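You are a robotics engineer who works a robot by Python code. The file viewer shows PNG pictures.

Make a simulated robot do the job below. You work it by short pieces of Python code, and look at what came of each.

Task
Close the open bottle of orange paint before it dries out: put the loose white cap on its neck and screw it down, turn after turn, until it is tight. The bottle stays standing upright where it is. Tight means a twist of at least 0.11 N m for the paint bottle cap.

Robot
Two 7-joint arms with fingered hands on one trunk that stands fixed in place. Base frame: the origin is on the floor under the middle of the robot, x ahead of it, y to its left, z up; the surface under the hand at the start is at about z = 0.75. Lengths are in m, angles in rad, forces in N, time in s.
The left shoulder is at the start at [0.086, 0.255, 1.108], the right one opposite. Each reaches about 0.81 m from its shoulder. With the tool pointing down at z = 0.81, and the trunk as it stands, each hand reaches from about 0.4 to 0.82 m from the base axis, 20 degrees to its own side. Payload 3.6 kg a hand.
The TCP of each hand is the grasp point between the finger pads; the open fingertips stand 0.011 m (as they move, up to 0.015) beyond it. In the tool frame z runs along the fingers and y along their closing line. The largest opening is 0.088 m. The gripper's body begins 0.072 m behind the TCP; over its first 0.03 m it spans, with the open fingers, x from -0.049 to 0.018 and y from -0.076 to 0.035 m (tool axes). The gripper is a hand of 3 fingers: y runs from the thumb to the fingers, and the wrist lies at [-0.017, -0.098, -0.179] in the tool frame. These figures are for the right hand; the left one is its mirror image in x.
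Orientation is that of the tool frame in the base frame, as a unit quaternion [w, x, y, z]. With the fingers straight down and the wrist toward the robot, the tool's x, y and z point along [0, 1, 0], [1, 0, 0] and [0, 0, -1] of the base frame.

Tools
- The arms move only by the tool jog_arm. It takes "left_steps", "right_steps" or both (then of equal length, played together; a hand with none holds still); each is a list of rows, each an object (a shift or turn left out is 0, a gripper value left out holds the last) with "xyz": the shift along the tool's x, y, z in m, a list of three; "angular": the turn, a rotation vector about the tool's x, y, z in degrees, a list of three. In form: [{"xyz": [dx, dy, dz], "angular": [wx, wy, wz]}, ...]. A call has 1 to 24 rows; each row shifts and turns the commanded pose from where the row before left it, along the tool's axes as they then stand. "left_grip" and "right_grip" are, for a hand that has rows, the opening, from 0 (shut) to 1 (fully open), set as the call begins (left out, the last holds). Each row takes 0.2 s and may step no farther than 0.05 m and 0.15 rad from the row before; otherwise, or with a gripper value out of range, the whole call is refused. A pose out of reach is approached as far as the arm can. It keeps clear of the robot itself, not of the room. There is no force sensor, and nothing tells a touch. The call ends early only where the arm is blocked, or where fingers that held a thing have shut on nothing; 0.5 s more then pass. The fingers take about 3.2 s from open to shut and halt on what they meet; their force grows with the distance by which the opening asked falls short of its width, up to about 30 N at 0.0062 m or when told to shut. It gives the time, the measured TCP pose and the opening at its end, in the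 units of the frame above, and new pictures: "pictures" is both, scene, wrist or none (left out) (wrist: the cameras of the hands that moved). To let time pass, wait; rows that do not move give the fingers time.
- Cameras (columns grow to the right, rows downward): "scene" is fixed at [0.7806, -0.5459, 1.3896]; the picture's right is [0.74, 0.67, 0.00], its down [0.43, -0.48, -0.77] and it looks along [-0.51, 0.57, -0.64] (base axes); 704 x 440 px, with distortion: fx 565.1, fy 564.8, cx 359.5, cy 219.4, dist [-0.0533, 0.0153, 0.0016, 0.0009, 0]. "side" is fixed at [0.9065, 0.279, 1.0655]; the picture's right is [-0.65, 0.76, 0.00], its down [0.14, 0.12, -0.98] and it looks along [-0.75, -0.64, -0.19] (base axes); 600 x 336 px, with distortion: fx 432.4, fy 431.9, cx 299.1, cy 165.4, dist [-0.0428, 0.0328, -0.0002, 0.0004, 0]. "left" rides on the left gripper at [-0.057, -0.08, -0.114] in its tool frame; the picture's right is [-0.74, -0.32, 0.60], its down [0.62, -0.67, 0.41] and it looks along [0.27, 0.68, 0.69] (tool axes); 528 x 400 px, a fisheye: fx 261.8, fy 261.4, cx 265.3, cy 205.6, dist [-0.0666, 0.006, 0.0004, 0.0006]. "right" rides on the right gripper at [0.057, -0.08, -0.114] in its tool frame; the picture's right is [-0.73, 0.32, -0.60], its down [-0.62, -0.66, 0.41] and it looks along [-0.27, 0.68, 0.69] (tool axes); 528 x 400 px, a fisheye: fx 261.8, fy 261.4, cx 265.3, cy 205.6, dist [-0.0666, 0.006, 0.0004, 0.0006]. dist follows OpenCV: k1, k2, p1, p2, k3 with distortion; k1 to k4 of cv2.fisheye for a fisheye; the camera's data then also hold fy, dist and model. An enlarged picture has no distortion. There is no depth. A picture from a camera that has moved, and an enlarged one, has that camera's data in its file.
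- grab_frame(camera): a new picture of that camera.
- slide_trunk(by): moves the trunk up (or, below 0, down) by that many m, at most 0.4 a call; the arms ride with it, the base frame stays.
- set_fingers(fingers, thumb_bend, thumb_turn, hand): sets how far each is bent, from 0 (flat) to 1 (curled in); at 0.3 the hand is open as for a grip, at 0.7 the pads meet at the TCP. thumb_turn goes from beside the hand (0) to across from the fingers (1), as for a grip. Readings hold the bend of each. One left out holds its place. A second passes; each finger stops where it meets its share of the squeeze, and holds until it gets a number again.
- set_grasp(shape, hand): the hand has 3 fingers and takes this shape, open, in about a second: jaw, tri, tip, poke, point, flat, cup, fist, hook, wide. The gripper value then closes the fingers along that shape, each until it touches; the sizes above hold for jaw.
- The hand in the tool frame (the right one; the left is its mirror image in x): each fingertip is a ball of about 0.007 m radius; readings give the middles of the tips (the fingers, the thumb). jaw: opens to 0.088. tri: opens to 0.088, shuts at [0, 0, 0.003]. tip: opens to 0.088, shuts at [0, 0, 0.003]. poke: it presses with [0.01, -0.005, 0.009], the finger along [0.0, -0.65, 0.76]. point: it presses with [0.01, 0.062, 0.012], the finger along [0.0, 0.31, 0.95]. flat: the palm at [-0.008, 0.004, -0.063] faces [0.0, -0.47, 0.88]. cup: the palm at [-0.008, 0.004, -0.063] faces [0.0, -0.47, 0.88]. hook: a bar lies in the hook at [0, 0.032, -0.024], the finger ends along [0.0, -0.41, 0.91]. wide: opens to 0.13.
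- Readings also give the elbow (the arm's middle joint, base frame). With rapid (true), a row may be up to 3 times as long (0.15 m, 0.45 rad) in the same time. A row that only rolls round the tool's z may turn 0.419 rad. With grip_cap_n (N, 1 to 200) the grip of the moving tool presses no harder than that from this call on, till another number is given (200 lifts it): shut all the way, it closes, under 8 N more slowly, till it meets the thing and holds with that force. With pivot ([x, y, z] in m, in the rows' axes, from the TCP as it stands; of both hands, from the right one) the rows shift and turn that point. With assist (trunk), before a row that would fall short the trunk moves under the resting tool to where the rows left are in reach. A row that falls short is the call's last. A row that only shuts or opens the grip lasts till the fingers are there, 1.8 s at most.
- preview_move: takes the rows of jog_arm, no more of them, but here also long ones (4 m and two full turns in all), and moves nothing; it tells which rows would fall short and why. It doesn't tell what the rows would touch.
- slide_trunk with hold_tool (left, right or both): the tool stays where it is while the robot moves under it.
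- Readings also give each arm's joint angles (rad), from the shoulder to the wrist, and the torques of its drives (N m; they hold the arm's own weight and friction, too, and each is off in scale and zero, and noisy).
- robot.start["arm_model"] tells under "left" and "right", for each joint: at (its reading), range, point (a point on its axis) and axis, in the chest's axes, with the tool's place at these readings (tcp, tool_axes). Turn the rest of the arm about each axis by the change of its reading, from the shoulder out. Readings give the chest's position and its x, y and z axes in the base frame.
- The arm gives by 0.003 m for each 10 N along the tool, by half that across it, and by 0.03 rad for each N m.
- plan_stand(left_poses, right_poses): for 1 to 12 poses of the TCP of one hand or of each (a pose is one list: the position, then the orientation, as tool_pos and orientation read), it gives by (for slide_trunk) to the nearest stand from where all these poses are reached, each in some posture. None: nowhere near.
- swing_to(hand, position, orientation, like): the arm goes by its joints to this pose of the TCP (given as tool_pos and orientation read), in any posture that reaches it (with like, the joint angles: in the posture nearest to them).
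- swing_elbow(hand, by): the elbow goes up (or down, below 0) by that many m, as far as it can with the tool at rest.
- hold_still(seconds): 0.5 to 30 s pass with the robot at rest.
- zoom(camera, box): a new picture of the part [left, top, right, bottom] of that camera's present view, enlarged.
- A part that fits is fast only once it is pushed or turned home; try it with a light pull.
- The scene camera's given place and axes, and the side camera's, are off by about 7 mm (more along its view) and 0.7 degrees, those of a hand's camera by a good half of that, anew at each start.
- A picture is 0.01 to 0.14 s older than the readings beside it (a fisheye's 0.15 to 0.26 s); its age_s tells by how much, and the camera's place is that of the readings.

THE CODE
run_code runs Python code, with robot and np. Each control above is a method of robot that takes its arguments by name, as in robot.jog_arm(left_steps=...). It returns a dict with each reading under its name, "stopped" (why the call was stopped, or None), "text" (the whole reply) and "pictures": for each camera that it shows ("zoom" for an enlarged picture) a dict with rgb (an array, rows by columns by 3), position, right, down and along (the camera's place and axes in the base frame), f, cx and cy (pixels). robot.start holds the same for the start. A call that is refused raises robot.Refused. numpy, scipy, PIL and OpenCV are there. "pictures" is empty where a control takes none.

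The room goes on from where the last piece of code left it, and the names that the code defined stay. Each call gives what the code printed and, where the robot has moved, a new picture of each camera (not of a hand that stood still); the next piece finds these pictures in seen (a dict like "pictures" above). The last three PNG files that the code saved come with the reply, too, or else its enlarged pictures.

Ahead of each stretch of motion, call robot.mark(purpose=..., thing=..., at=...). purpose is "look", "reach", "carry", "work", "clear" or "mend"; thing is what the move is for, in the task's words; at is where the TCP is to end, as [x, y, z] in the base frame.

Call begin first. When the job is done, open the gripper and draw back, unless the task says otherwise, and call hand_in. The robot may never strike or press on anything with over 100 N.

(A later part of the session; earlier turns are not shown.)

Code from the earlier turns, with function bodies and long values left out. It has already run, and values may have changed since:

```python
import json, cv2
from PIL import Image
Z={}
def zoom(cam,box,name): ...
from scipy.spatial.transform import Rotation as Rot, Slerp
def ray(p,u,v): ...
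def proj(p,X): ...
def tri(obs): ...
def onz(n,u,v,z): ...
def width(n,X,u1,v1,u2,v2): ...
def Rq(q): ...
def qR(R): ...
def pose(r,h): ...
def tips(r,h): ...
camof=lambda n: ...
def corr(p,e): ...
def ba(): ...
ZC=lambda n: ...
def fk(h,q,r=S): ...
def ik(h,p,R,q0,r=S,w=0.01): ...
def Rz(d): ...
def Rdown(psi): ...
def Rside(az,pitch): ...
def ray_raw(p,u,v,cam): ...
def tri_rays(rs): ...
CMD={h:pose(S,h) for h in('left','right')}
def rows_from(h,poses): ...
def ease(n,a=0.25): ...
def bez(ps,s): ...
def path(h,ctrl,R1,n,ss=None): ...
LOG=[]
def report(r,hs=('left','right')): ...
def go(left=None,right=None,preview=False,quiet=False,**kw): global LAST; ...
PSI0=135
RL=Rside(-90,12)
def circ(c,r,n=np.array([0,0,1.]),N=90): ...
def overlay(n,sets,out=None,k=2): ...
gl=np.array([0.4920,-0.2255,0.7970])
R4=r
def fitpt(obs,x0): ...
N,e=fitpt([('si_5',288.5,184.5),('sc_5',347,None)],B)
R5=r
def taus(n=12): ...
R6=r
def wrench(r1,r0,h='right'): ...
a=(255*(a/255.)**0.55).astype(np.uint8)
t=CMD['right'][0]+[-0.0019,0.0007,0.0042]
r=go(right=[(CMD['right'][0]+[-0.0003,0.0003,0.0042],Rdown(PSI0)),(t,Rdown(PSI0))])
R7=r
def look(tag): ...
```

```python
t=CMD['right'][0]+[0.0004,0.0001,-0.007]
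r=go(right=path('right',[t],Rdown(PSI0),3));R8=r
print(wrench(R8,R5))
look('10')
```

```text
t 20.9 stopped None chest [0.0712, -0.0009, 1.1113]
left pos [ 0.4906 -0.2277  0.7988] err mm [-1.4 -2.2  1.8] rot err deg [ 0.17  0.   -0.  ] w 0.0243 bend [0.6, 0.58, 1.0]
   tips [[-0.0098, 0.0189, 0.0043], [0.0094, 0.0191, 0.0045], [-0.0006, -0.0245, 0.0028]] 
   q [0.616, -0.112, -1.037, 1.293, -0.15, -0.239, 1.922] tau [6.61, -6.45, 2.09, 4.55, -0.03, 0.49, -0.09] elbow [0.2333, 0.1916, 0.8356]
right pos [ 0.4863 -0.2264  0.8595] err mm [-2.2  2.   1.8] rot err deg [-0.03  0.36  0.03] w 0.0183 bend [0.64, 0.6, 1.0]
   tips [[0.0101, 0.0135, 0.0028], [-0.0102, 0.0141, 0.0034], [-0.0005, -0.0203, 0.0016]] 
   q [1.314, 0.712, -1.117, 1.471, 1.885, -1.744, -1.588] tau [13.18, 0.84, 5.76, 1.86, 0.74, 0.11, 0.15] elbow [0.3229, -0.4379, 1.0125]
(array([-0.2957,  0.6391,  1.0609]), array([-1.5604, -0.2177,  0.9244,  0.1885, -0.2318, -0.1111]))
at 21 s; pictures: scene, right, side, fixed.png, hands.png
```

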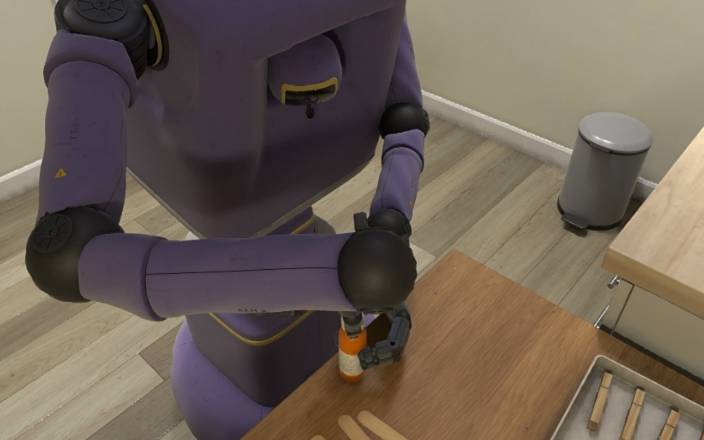

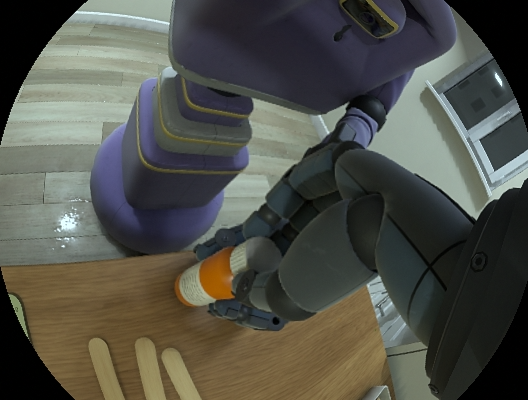

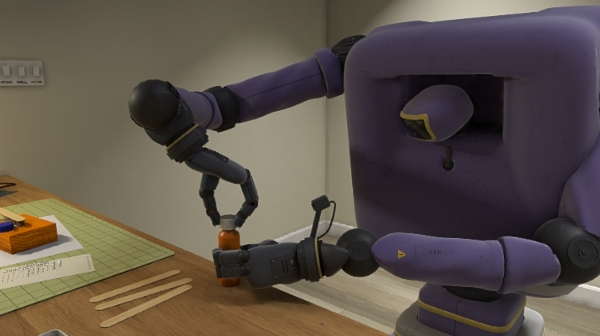

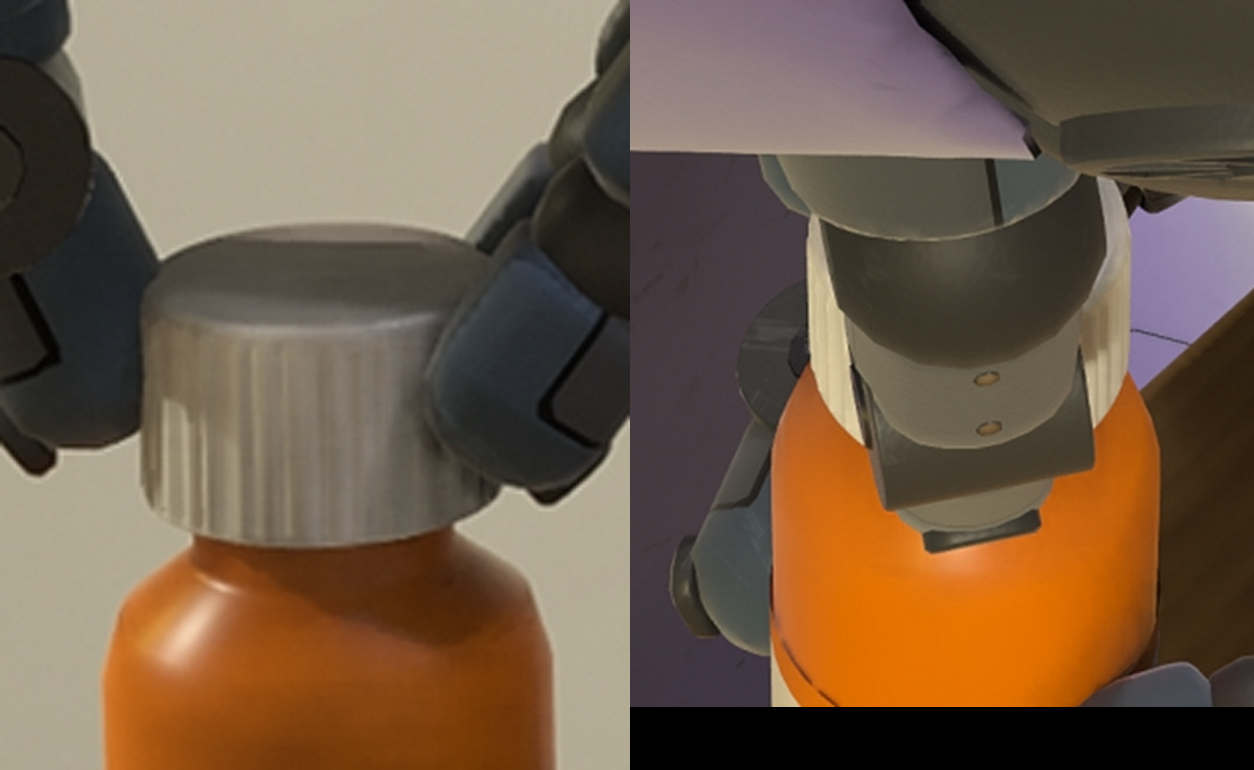

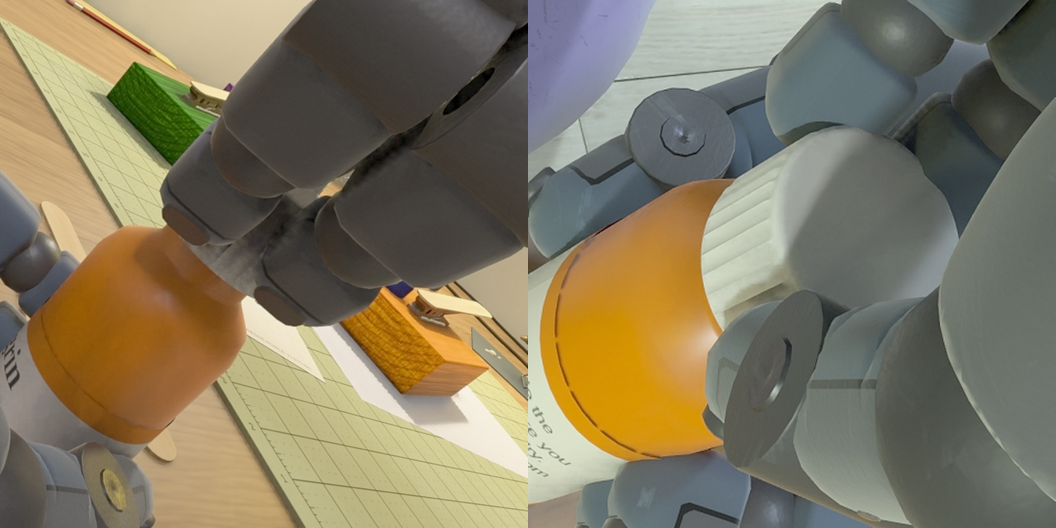

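```python
def stroke(psi0,psi1,off,dz0,dz1,n,a=0.12):
    p,R=CMD['right'];piv=p+R@off;out=[]
    if dz0: out.append((p+[0,0,dz0],R))
    for s in ease(n,a):
        R1=Rdown(psi0+(psi1-psi0)*s);out.append((piv-R1@off+[0,0,dz0+dz1*s],R1))
    return out
st=stroke(135,-25,np.array([0,-0.0019,0]),-0.003,-0.0012,22)
robot.mark(purpose="work",thing="white cap",at=st[-1][0].tolist())
r=go(right=st);R9=r
look('11')
```

```text
t 25.8 stopped None chest [0.0695, -0.0012, 1.1095]
left pos [ 0.4905 -0.2278  0.7986] err mm [-1.5 -2.3  1.6] rot err deg [0.22 0.05 0.06] w 0.0243 bend [0.59, 0.6, 1.0]
   tips [[-0.0098, 0.0189, 0.0043], [0.0094, 0.0191, 0.0045], [0.0002, -0.0242, 0.0027]] 
   q [0.62, -0.112, -1.038, 1.293, -0.147, -0.243, 1.922] tau [6.78, -6.71, 1.77, 4.15, -0.02, 0.66, -0.1] elbow [0.2328, 0.1924, 0.8363]
right pos [ 0.4902 -0.2276  0.8575] err mm [-1.4  3.   4. ] rot err deg [ 0.12 -0.19  0.09] w 0.018 bend [0.64, 0.6, 1.0]
   tips [[0.0101, 0.0135, 0.0028], [-0.0102, 0.0141, 0.0034], [-0.0005, -0.0203, 0.0016]] 
   q [1.1, 0.812, -1.089, 2.231, 0.545, -1.84, 1.529] tau [8.51, 2.92, 4.5, 1.17, -0.2, 0.21, 0.16] elbow [0.2814, -0.463, 0.9782]
at 26 s; pictures: scene, right, side, fixed.png, hands.png
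```

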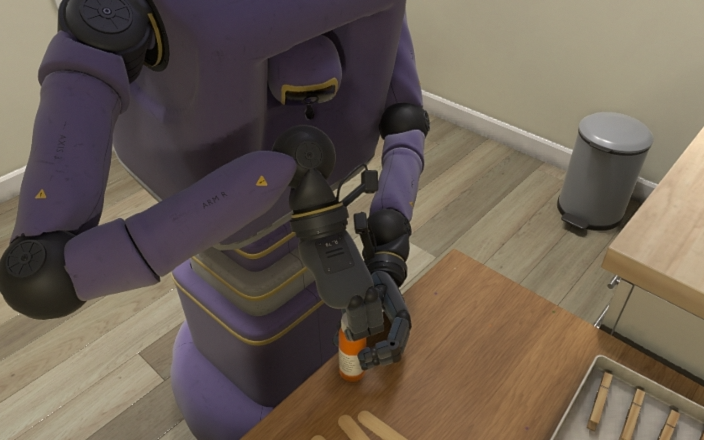

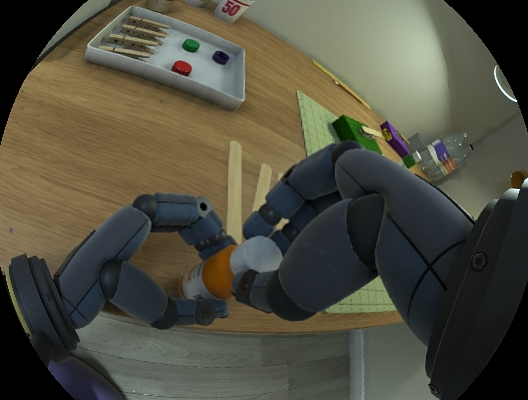

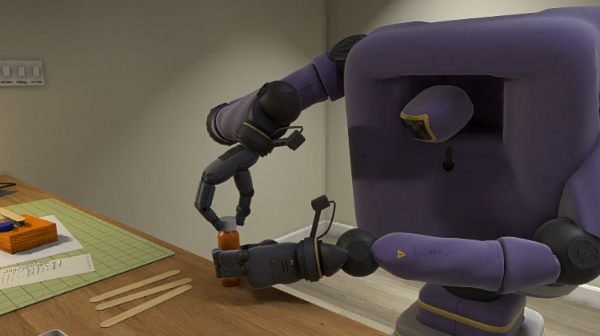

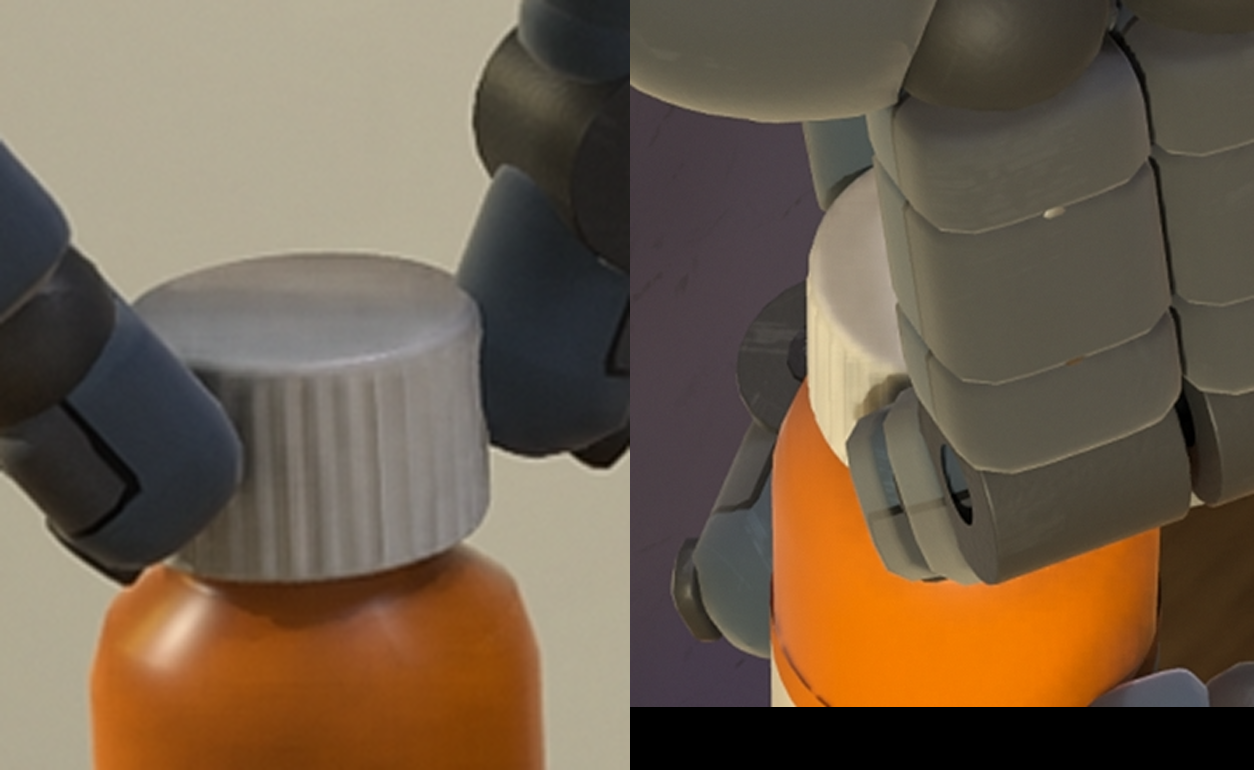

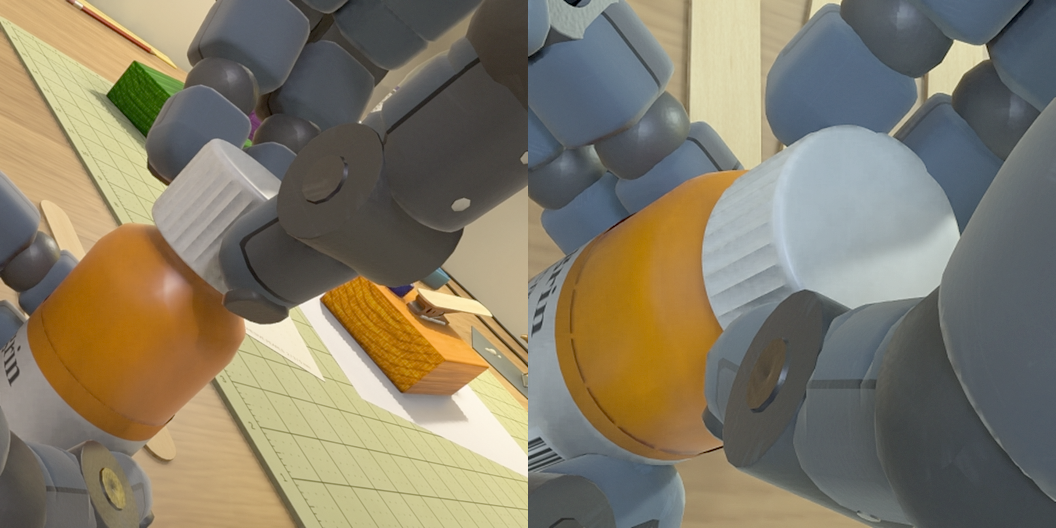

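```python
PIV=CMD['right'][0]+CMD['right'][1]@np.array([0,-0.0019,0])+[0.0003,-0.0004,0]
OFF=np.array([0,-0.001,0])
def back(psi0,psi1,n=21):
    p,R=CMD['right'];e=p-(PIV-R@OFF);out=[]
    for s in ease(n,0.1):
        R1=Rdown(psi0+(psi1-psi0)*s);out.append((PIV-R1@OFF+e*(1-s),R1))
    return out
bk=back(-25,135)
robot.mark(purpose="work",thing="white cap",at=bk[-1][0].tolist())
r=go(right=[CMD['right']],right_grip=0.48);R10=r
look('12')
import shutil;shutil.copy('hands.png','hands_open.png')
print(wrench(R9,R10))
```

```text
t 27.0 stopped None chest [0.0698, -0.0014, 1.1095]
left pos [ 0.4905 -0.2277  0.7986] err mm [-1.5 -2.2  1.6] rot err deg [ 0.17  0.   -0.  ] w 0.0243 bend [0.59, 0.6, 1.0]
   tips [[-0.0098, 0.0189, 0.0043], [0.0094, 0.0191, 0.0045], [0.0002, -0.0242, 0.0027]] 
   q [0.618, -0.112, -1.037, 1.297, -0.148, -0.243, 1.922] tau [6.63, -6.71, 1.83, 4.6, -0.04, 0.62, -0.06] elbow [0.2328, 0.1924, 0.8363]
right pos [ 0.4907 -0.228   0.8551] err mm [-0.9  2.6  1.6] rot err deg [ 0.06 -0.1   0.09] w 0.0413 bend [0.51, 0.52, 1.0]
   tips [[0.0105, 0.0285, 0.0036], [-0.0105, 0.0282, 0.0043], [0.0012, -0.0301, 0.0015]] 
   q [1.098, 0.812, -1.091, 2.229, 0.543, -1.838, 1.529] tau [10.24, 2.4, 4.99, 2.23, -0.34, 0.15, 0.21] elbow [0.2779, -0.4628, 0.9775]
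(array([ 1.9255, -0.1909, -4.5706]), array([ 1.9537, -2.0138, -4.2986,  0.3322,  0.0417,  0.2227]))
at 27 s; pictures: scene, right, side, fixed.png, hands.png, hands_open.png
```

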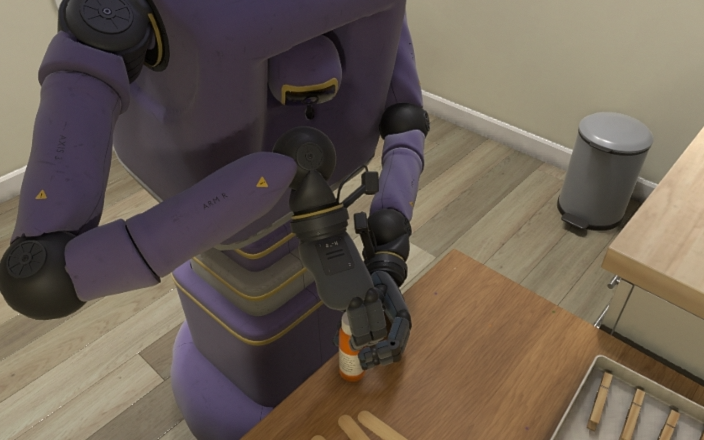

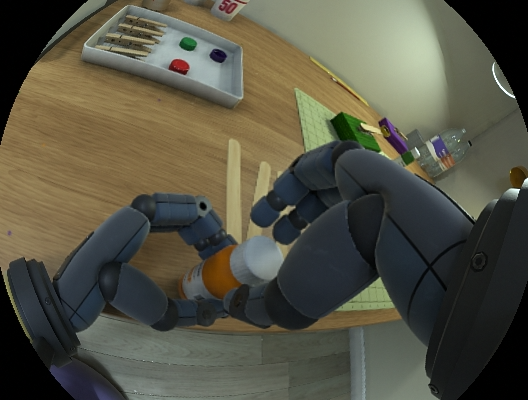

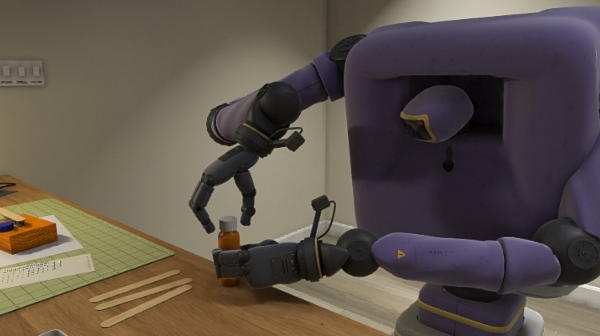

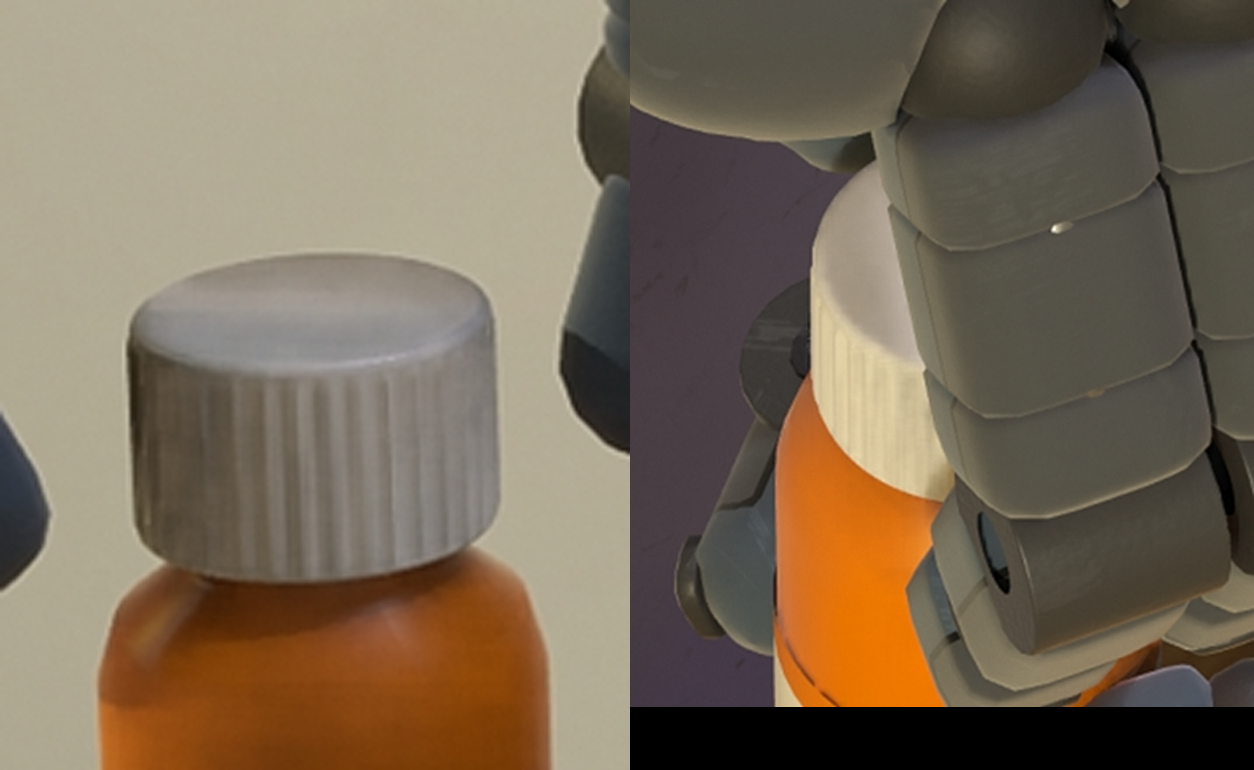

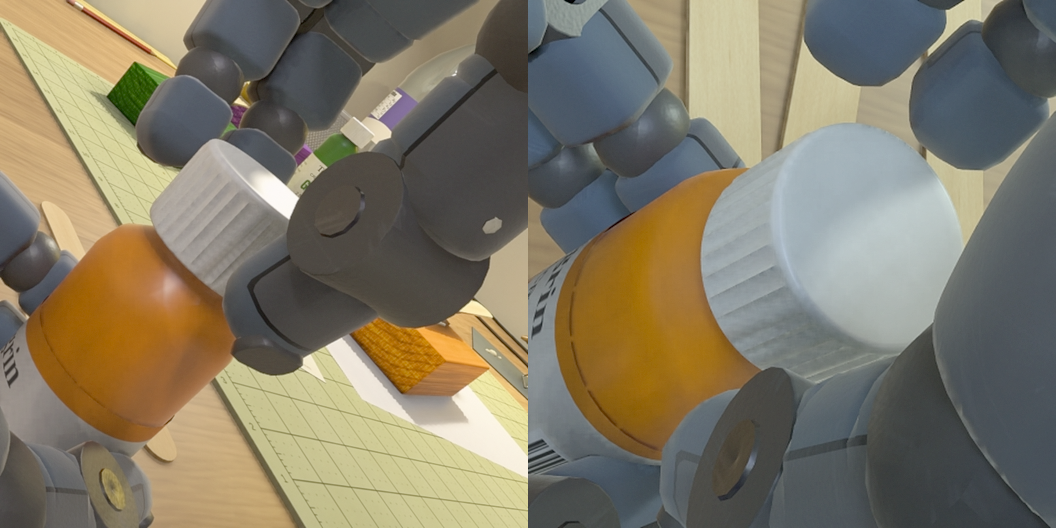

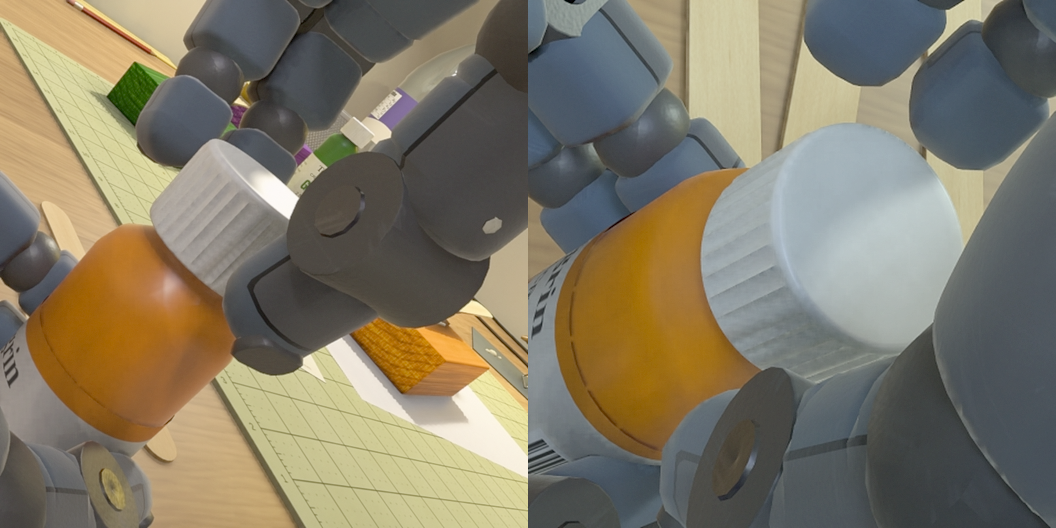

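```python
def rollback(psi0,psi1,n=11):
    global LAST
    p,R=CMD['right'];R1=Rdown(psi1);tgt=PIV-R1@OFF
    pv=np.r_[np.linalg.solve((R-R1)[:2,:2],(tgt-p)[:2]),0]
    d=np.diff(np.r_[0,ease(n,0.22)])*(psi0-psi1)
    r=robot.jog_arm(right_steps=[{'angular':[0,0,float(x)]} for x in d],pivot=pv.tolist())
    CMD['right']=(p+(R-R1)@pv,R1);LAST=r;LOG.append(r);report(r,['right']);return r
r=rollback(-25,135);R11=r
assert r['stopped'] is None and np.linalg.norm(np.array(r['right_tool_pos'])[:2]-[0.4875,-0.2272])<0.003
r=go(right=[CMD['right']],right_grip=0.0,grip_cap_n=12,quiet=True);report(r,['right']);R12=r
look('13')
```

```text
t 29.7 stopped None chest [0.0712, -0.0013, 1.1096]
right pos [ 0.4885 -0.2282  0.855 ] err mm [-1.   1.3  1.5] rot err deg [ 0.19 -0.17  0.03] w 0.0416 bend [0.51, 0.52, 1.0]
   tips [[0.0105, 0.0285, 0.0036], [-0.0105, 0.0282, 0.0043], [0.0012, -0.0301, 0.0015]] 
   q [1.381, 0.737, -1.234, 1.466, 1.941, -1.677, -1.628] tau [12.78, 1.74, 5.67, 1.55, 0.57, 0.04, 0.25] elbow [0.3251, -0.443, 1.0252]
t 31.2 stopped None chest [0.0712, -0.0013, 1.1096]
right pos [ 0.4874 -0.228   0.8537] err mm [-2.1  1.5  0.2] rot err deg [ 0.    0.   -0.08] w 0.0192 bend [0.62, 0.6, 1.0]
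   tips [[0.0102, 0.0161, 0.0026], [-0.0098, 0.0168, 0.0034], [0.0011, -0.0193, 0.0016]] 
   q [1.379, 0.737, -1.234, 1.468, 1.939, -1.676, -1.625] tau [13.32, 1.36, 5.67, 1.57, 0.57, -0.04, 0.17] elbow [0.3218, -0.4437, 1.0305]
at 31 s; pictures: scene, right, side, fixed.png, hands.png
```

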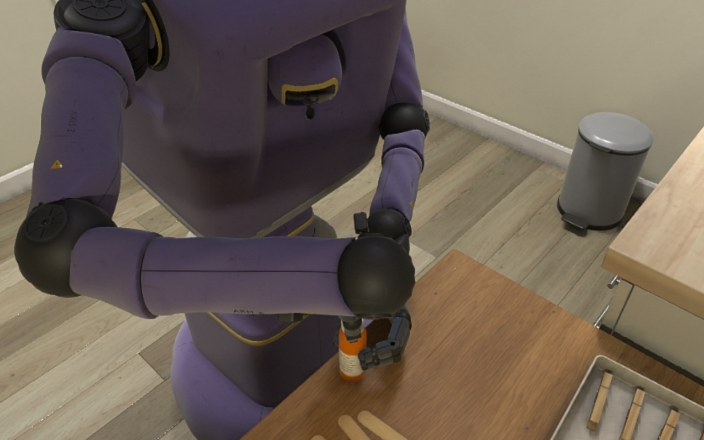

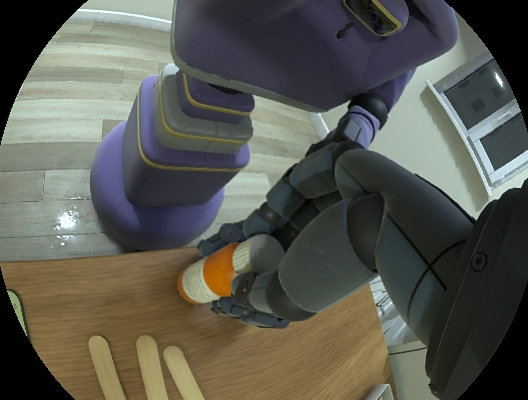

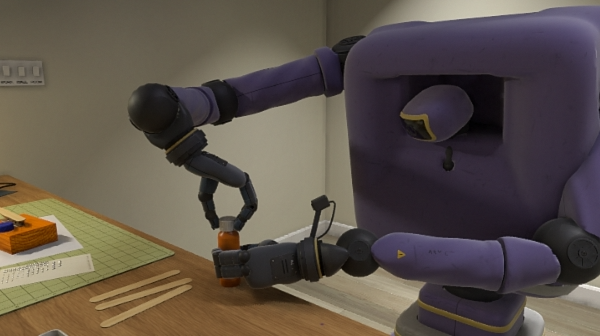

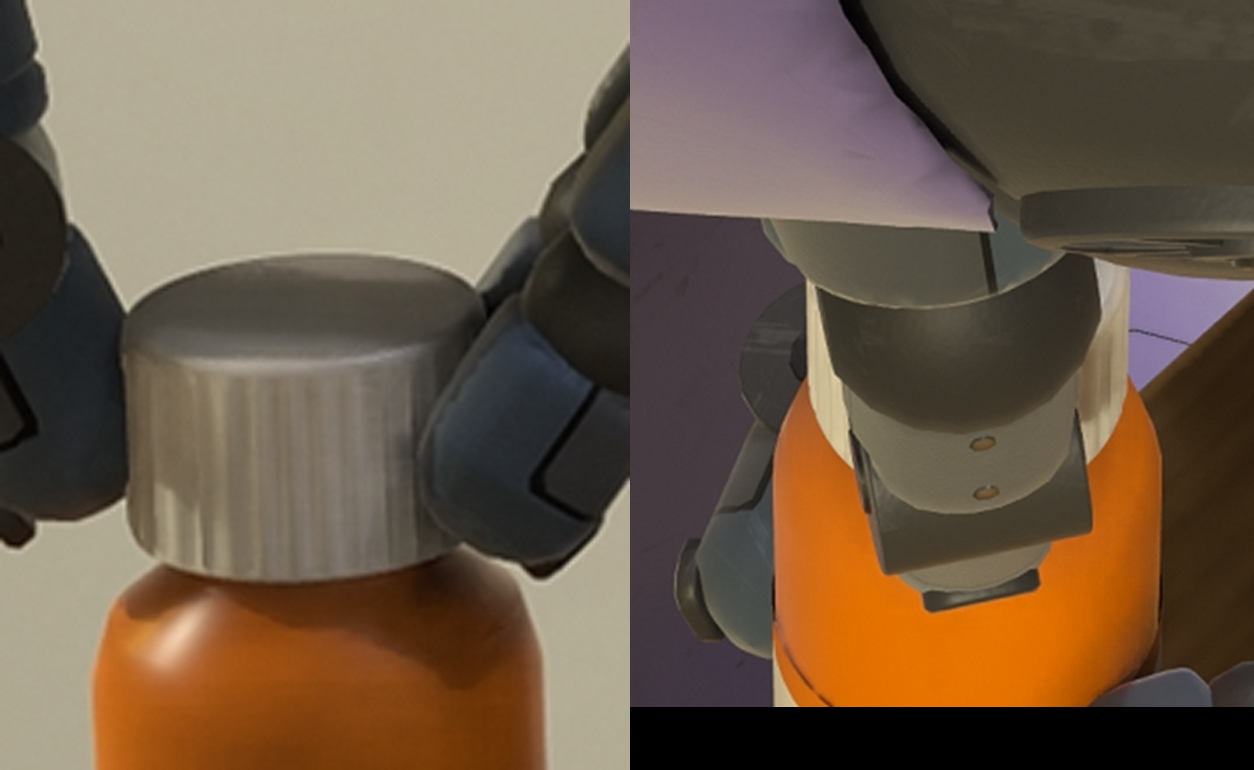

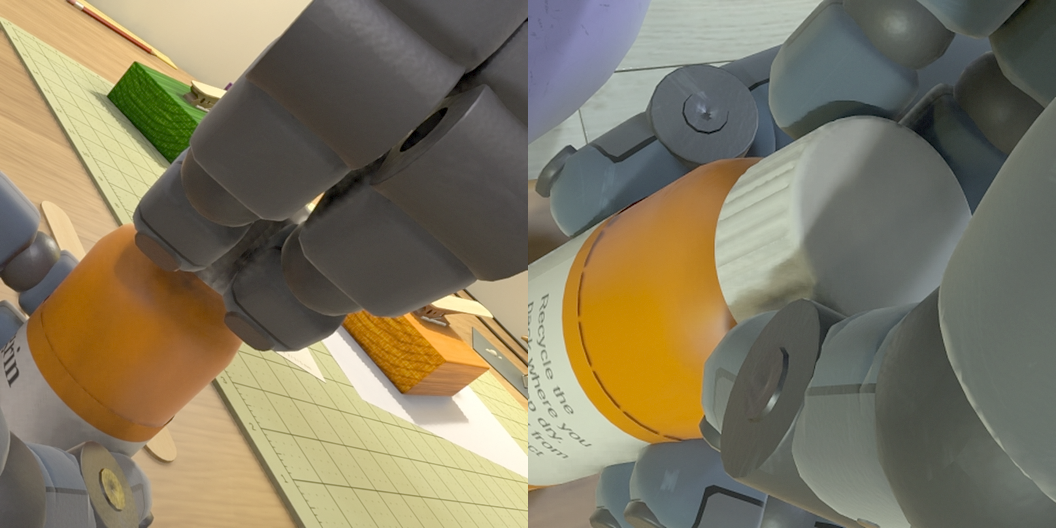

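```python
st=stroke(135,-25,np.array([0,-0.0005,0]),0,-0.0012,22)
robot.mark(purpose="work",thing="white cap",at=st[-1][0].tolist())
r=go(right=st);R13=r
look('14')
print(wrench(R13,R10))
```

```text
t 36.3 stopped None chest [0.0708, -0.0012, 1.1098]
left pos [ 0.4902 -0.2275  0.799 ] err mm [-1.8 -2.   2. ] rot err deg [ 0.11 -0.02 -0.4 ] w 0.0242 bend [0.59, 0.6, 1.0]
   tips [[-0.0109, 0.0204, 0.0039], [0.01, 0.0196, 0.005], [0.0001, -0.0242, 0.0023]] 
   q [0.627, -0.106, -1.047, 1.292, -0.138, -0.236, 1.923] tau [6.25, -6.23, 1.88, 3.5, -0.17, 0.3, -0.22] elbow [0.2343, 0.1998, 0.8353]
right pos [ 0.4888 -0.2279  0.8531] err mm [-1.5  2.1  0.8] rot err deg [-0.19 -0.12  0.5 ] w 0.0183 bend [0.63, 0.62, 1.0]
   tips [[0.0103, 0.0149, 0.0031], [-0.0105, 0.0149, 0.0034], [-0.0035, -0.0191, 0.0019]] 
   q [1.18, 0.841, -1.203, 2.234, 0.576, -1.796, 1.588] tau [10.41, 2.06, 5.65, 2.1, -0.36, 0.08, 0.44] elbow [0.2847, -0.4684, 0.997]
(array([-0.3365, -0.0747,  1.0586]), array([ 0.7437,  1.3612,  1.3298, -0.1144,  0.2565, -0.3784]))
at 36 s; pictures: scene, right, side, fixed.png, hands.png
```

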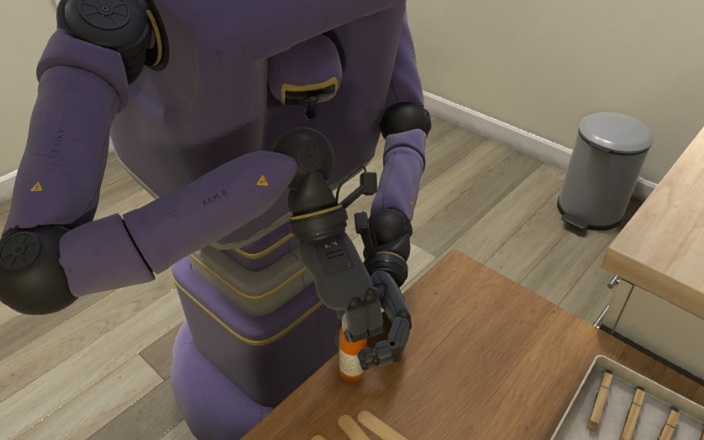

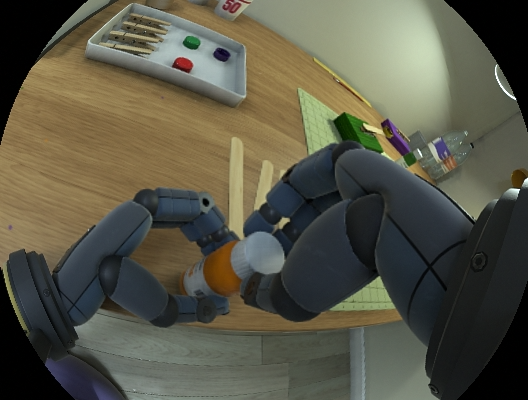

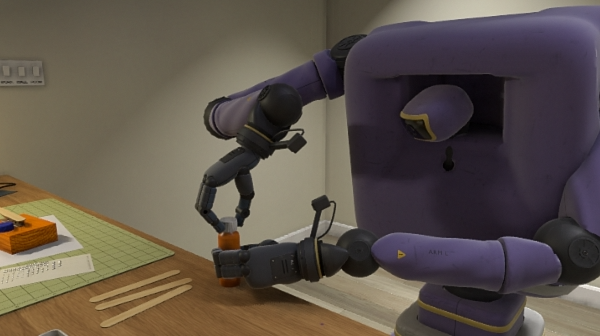

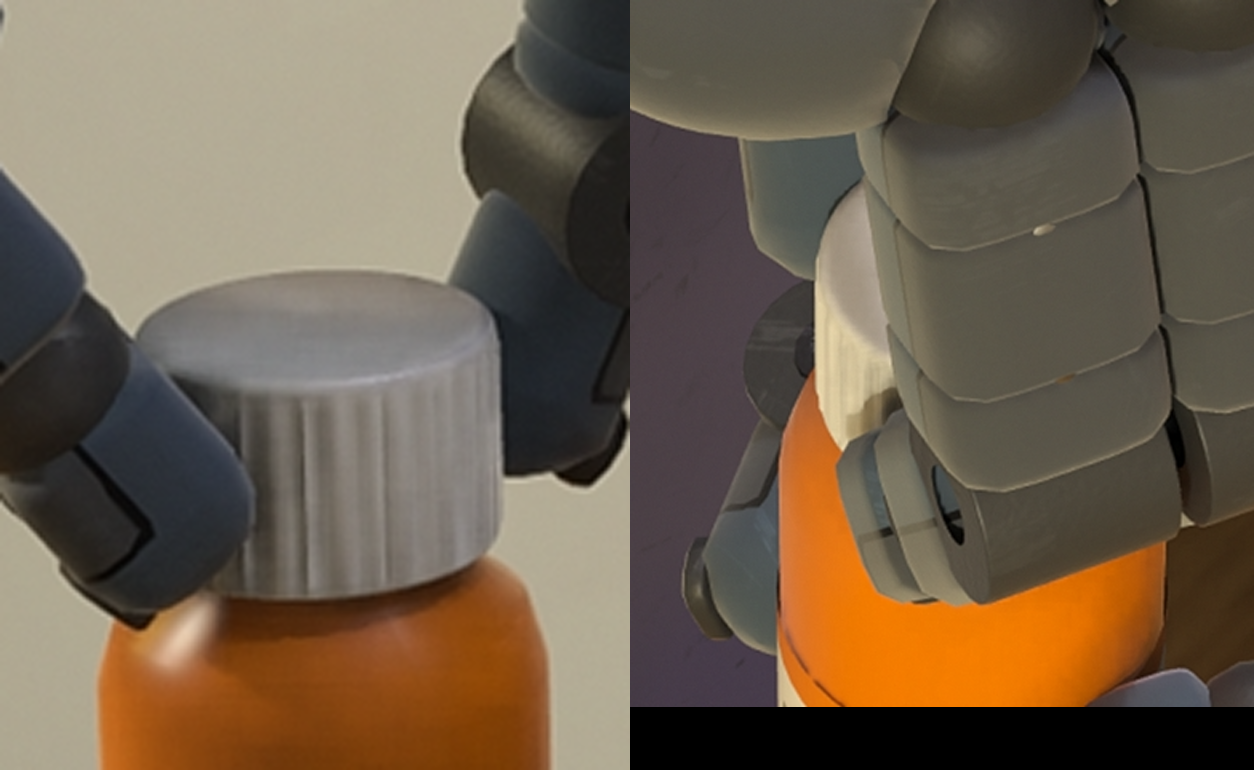

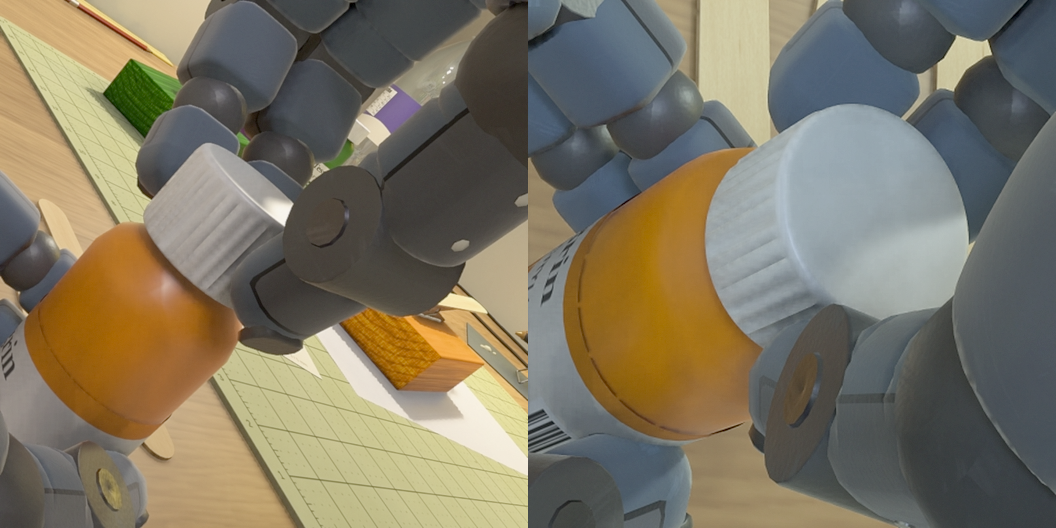

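```python
def twist(r1,refs,h):
    p,R,pts,axs=fk(h,r1[h+'_joint angles'],r1)
    J=np.c_[np.cross(axs,p-pts),axs[:,2]]
    d=np.array(r1[h+'_joint torques'])-np.mean([x[h+'_joint torques'] for x in refs],0)
    W=1/np.array([.45,.45,.4,.35,.06,.06,.06]);A=J*W[:,None]
    A=np.r_[A,np.c_[np.eye(3)/3,np.zeros(3)]];b=np.r_[d*W,0,0,0]
    x=np.linalg.lstsq(A,b,rcond=None)[0];return x,np.sqrt(np.diag(np.linalg.inv(A.T@A)))
print('right',twist(R13,[R10],'right'))
print('left',twist(R13,[R4,R5,R7,R8,R10,R11],'left'))
for h in('right','left'):
    a=Rot.from_matrix(pose(R13,h)[1]@pose(R10,h)[1].T).as_rotvec();print(h,'wind-up',a,'->',a[2]/0.03,'N m')
o,d=ray(ZC('si_14'),290.5,174.2);s=(N[:2]-o[:2])@d[:2]/(d[:2]@d[:2]);print('cap top',o+s*d,'neck top',N)
zoom('side',[205,205,255,250],'si_15')
zoom('left',[285,160,375,250],'l15')
```

```text
right (array([-0.3543,  0.6492,  0.8427, -0.2816]), array([0.5835, 0.3448, 0.8877, 0.0697]))
left (array([ 2.0323, -0.5472, -2.0954, -0.5142]), array([1.2084, 1.3248, 0.5064, 0.2665]))
right wind-up [-0.0045 -0.0005  0.0072] -> 0.2401935151034631 N m
left wind-up [-0.0011 -0.0003 -0.0071] -> -0.2355325532091486 N m
cap top [ 0.4877 -0.2278  0.8595] neck top [ 0.4882 -0.2282  0.8567]
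si_15 {'position': array([0.9065, 0.279 , 1.0655]), 'right': array([-0.6468,  0.7627,  0.    ]), 'down': array([ 0.1423,  0.1206, -0.9825]), 'along': array([-0.7493, -0.6354, -0.1865]), 'f': 3164.5, 'cx': 807.3, 'cy': -290.2, 'age_s': 0.115, 'rgb': (332, 600, 3)}
l15 {'position': array([ 0.4106, -0.1263,  0.8794]), 'right': array([-0.3225, -0.7375,  0.5932]), 'down': array([-0.6685, -0.2663, -0.6944]), 'along': array([ 0.6701, -0.6206, -0.4072]), 'f': 1381.5, 'cx': -104.3, 'cy': 267.5, 'age_s': 0.197, 'rgb': (528, 528, 3)}
at 36 s; pictures: si_15.png, l15.png
```

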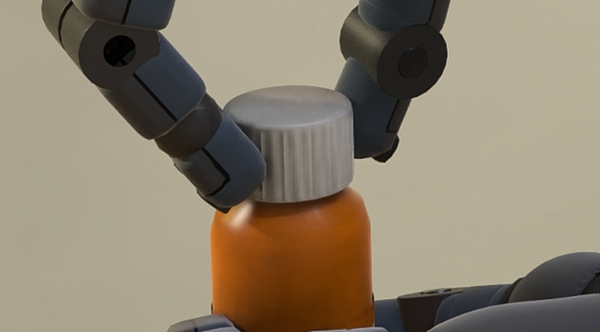

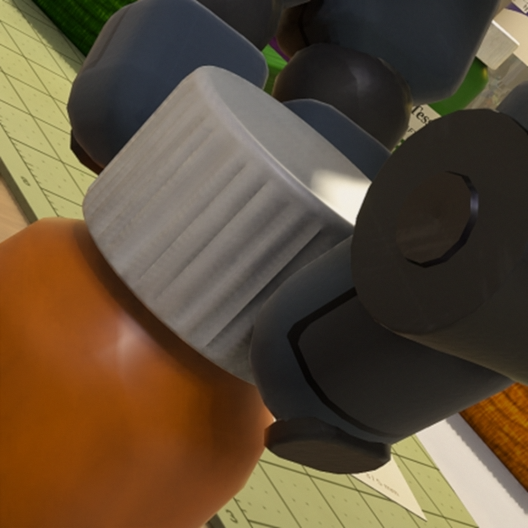

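```python
robot.mark(purpose="clear",thing="white cap",at=[0.48,-0.29,1.0])
r=go(right=[CMD['right']],right_grip=0.65);R14=r
print('right',twist(R13,[R14],'right'))
for h in('right','left'):
    a=Rot.from_matrix(pose(R13,h)[1]@pose(R14,h)[1].T).as_rotvec();print(h,'wind-up',a,'->',a[2]/0.03,'N m')
zoom('side',[205,205,255,250],'si_16')
zoom('left',[285,160,375,250],'l16')
zoom('side',[190,210,270,300],'si_17')
```

```text
t 37.4 stopped None chest [0.0707, -0.0013, 1.1098]
left pos [ 0.4906 -0.2277  0.7986] err mm [-1.4 -2.2  1.6] rot err deg [ 0.22 -0.05 -0.06] w 0.0242 bend [0.59, 0.6, 1.0]
   tips [[-0.01, 0.0194, 0.0043], [0.01, 0.0196, 0.005], [0.0001, -0.0242, 0.0023]] 
   q [0.618, -0.112, -1.037, 1.292, -0.148, -0.239, 1.922] tau [5.76, -7.13, 1.04, 4.26, -0.09, 0.4, -0.11] elbow [0.2307, 0.1941, 0.8373]
right pos [ 0.4891 -0.2281  0.8526] err mm [-1.2  1.9  0.3] rot err deg [-0.1  -0.06  0.09] w 0.0549 bend [0.44, 0.47, 1.0]
   tips [[0.0105, 0.0355, 0.0028], [-0.0099, 0.0356, 0.0022], [-0.0003, -0.0375, 0.0016]] 
   q [1.18, 0.838, -1.203, 2.231, 0.576, -1.799, 1.592] tau [9.89, 1.46, 5.21, 2.08, -0.37, 0.12, 0.21] elbow [0.2866, -0.4658, 0.9947]
right (array([-0.4346,  0.6266,  0.8661, -0.2655]), array([0.5835, 0.3448, 0.8877, 0.0697]))
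right wind-up [-0.0017 -0.0011  0.0072] -> 0.24032668462344056 N m
left wind-up [-0.002   0.0006 -0.006 ] -> -0.19887937139342182 N m
si_16 {'position': array([0.9065, 0.279 , 1.0655]), 'right': array([-0.6468,  0.7627,  0.    ]), 'down': array([ 0.1423,  0.1206, -0.9825]), 'along': array([-0.7493, -0.6354, -0.1865]), 'f': 3164.5, 'cx': 807.3, 'cy': -290.2, 'age_s': 0.101, 'rgb': (332, 600, 3)}
l16 {'position': array([ 0.4104, -0.1268,  0.8797]), 'right': array([-0.3178, -0.7402,  0.5925]), 'down': array([-0.6656, -0.2708, -0.6954]), 'along': array([ 0.6752, -0.6154, -0.4065]), 'f': 1381.5, 'cx': -104.3, 'cy': 267.5, 'age_s': 0.183, 'rgb': (528, 528, 3)}
si_17 {'position': array([0.9065, 0.279 , 1.0655]), 'right': array([-0.6468,  0.7627,  0.    ]), 'down': array([ 0.1423,  0.1206, -0.9825]), 'along': array([-0.7493, -0.6354, -0.1865]), 'f': 1577.9, 'cx': 553.5, 'cy': -163.2, 'age_s': 0.101, 'rgb': (332, 600, 3)}
at 37 s; pictures: scene, right, side, si_16.png, l16.png, si_17.png
```

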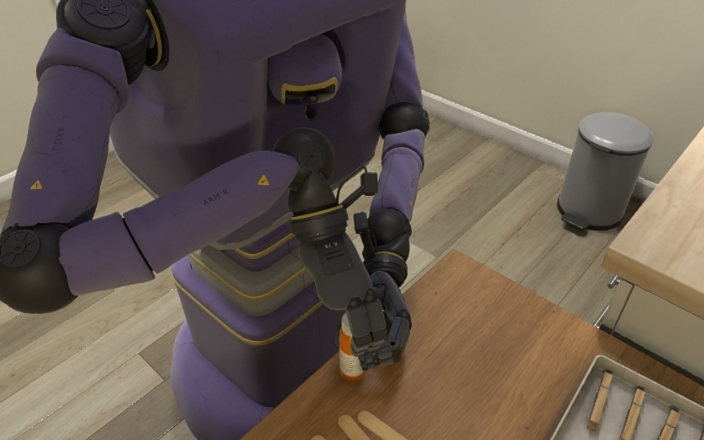

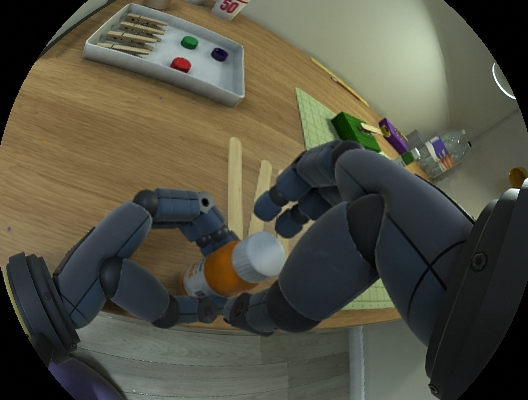

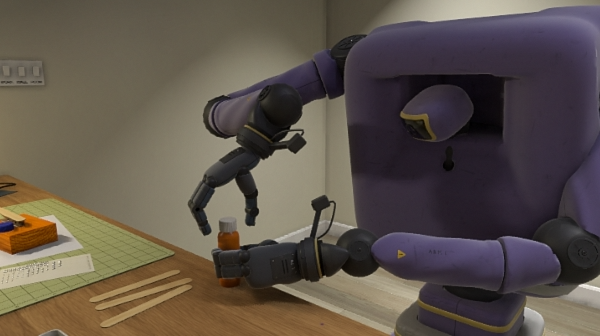

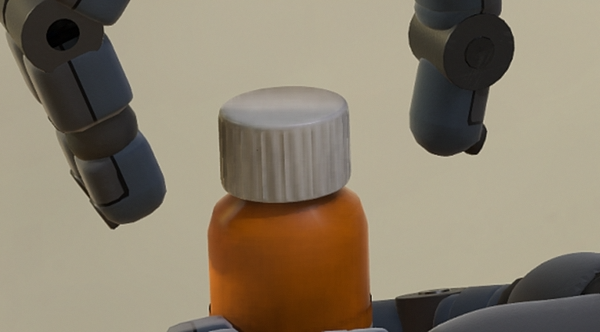

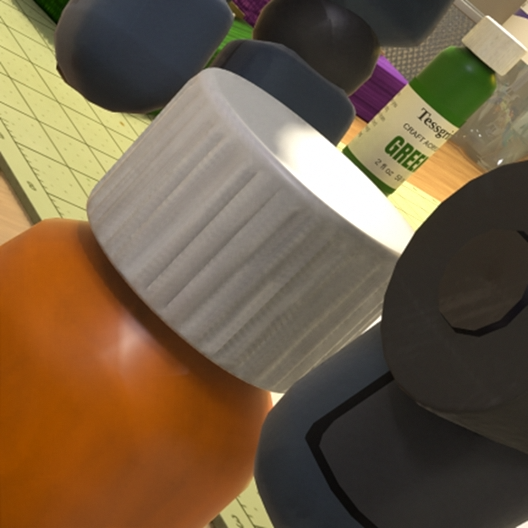

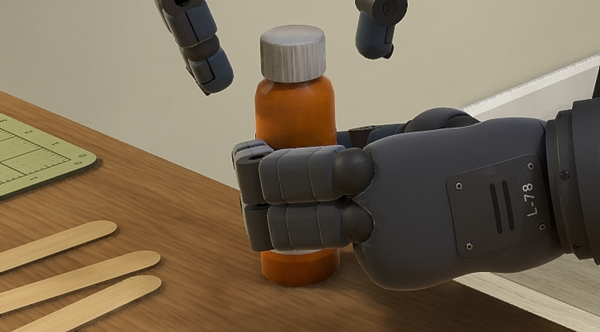

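```python
n=17
p0=CMD['right'][0]
pr=path('right',[p0+[0,0,0.12],[0.47,-0.31,1.02]],Rdown(0),n,np.r_[ease(13),np.ones(4)])
pl=path('left',[gl-RL[:,2]*0.10,[0.485,-0.06,0.89]],RL,n,np.r_[np.zeros(7),ease(10)])
robot.mark(purpose="clear",thing="bottle of orange paint",at=[0.485,-0.06,0.89])
r=go(left=pl,right=pr,left_grip=1.0,right_grip=1.0)
zoom('side',[190,210,270,300],'si_e')
zoom('scene',[314,305,394,395],'sc_e')
```

```text
t 41.3 stopped None chest [0.0707, -0.001, 1.1098]
left pos [ 0.4835 -0.0578  0.8911] err mm [-1.5  2.2  1.1] rot err deg [0.11 0.16 0.07] w 0.0874 bend [0.3, 0.3, 0.97]
   tips [[-0.0098, 0.0513, 0.0024], [0.0099, 0.0513, 0.0033], [0.0007, -0.0523, 0.0015]] 
   q [0.745, 0.485, -1.077, 1.986, 0.143, -0.466, 2.039] tau [7.43, 0.22, 3.45, 3.64, -0.11, 0.67, -0.08] elbow [0.255, 0.377, 0.874]
right pos [ 0.4701 -0.308   1.0223] err mm [0.1 2.  2.3] rot err deg [0.   0.   0.16] w 0.0878 bend [0.3, 0.3, 0.98]
   tips [[0.0093, 0.0504, 0.0046], [-0.01, 0.0515, 0.0043], [0.0007, -0.0524, 0.0011]] 
   q [1.426, 1.215, -0.84, 2.276, 1.22, -1.607, 0.934] tau [7.91, 1.71, 5.07, -0.34, -0.24, 0.41, 0.2] elbow [0.2159, -0.539, 1.0845]
si_e {'position': array([0.9065, 0.279 , 1.0655]), 'right': array([-0.6468,  0.7627,  0.    ]), 'down': array([ 0.1423,  0.1206, -0.9825]), 'along': array([-0.7493, -0.6354, -0.1865]), 'f': 1577.9, 'cx': 553.5, 'cy': -163.2, 'age_s': 0.126, 'rgb': (332, 600, 3)}
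sc_e {'position': array([ 0.7806, -0.5459,  1.3896]), 'right': array([0.7444, 0.6677, 0.    ]), 'down': array([ 0.4283, -0.4775, -0.7672]), 'along': array([-0.5123,  0.5711, -0.6414]), 'f': 2751.5, 'cx': 378.9, 'cy': -417.5, 'age_s': 0.094, 'rgb': (442, 704, 3)}
at 41 s; pictures: scene, right, left, side, si_e.png, sc_e.png
```

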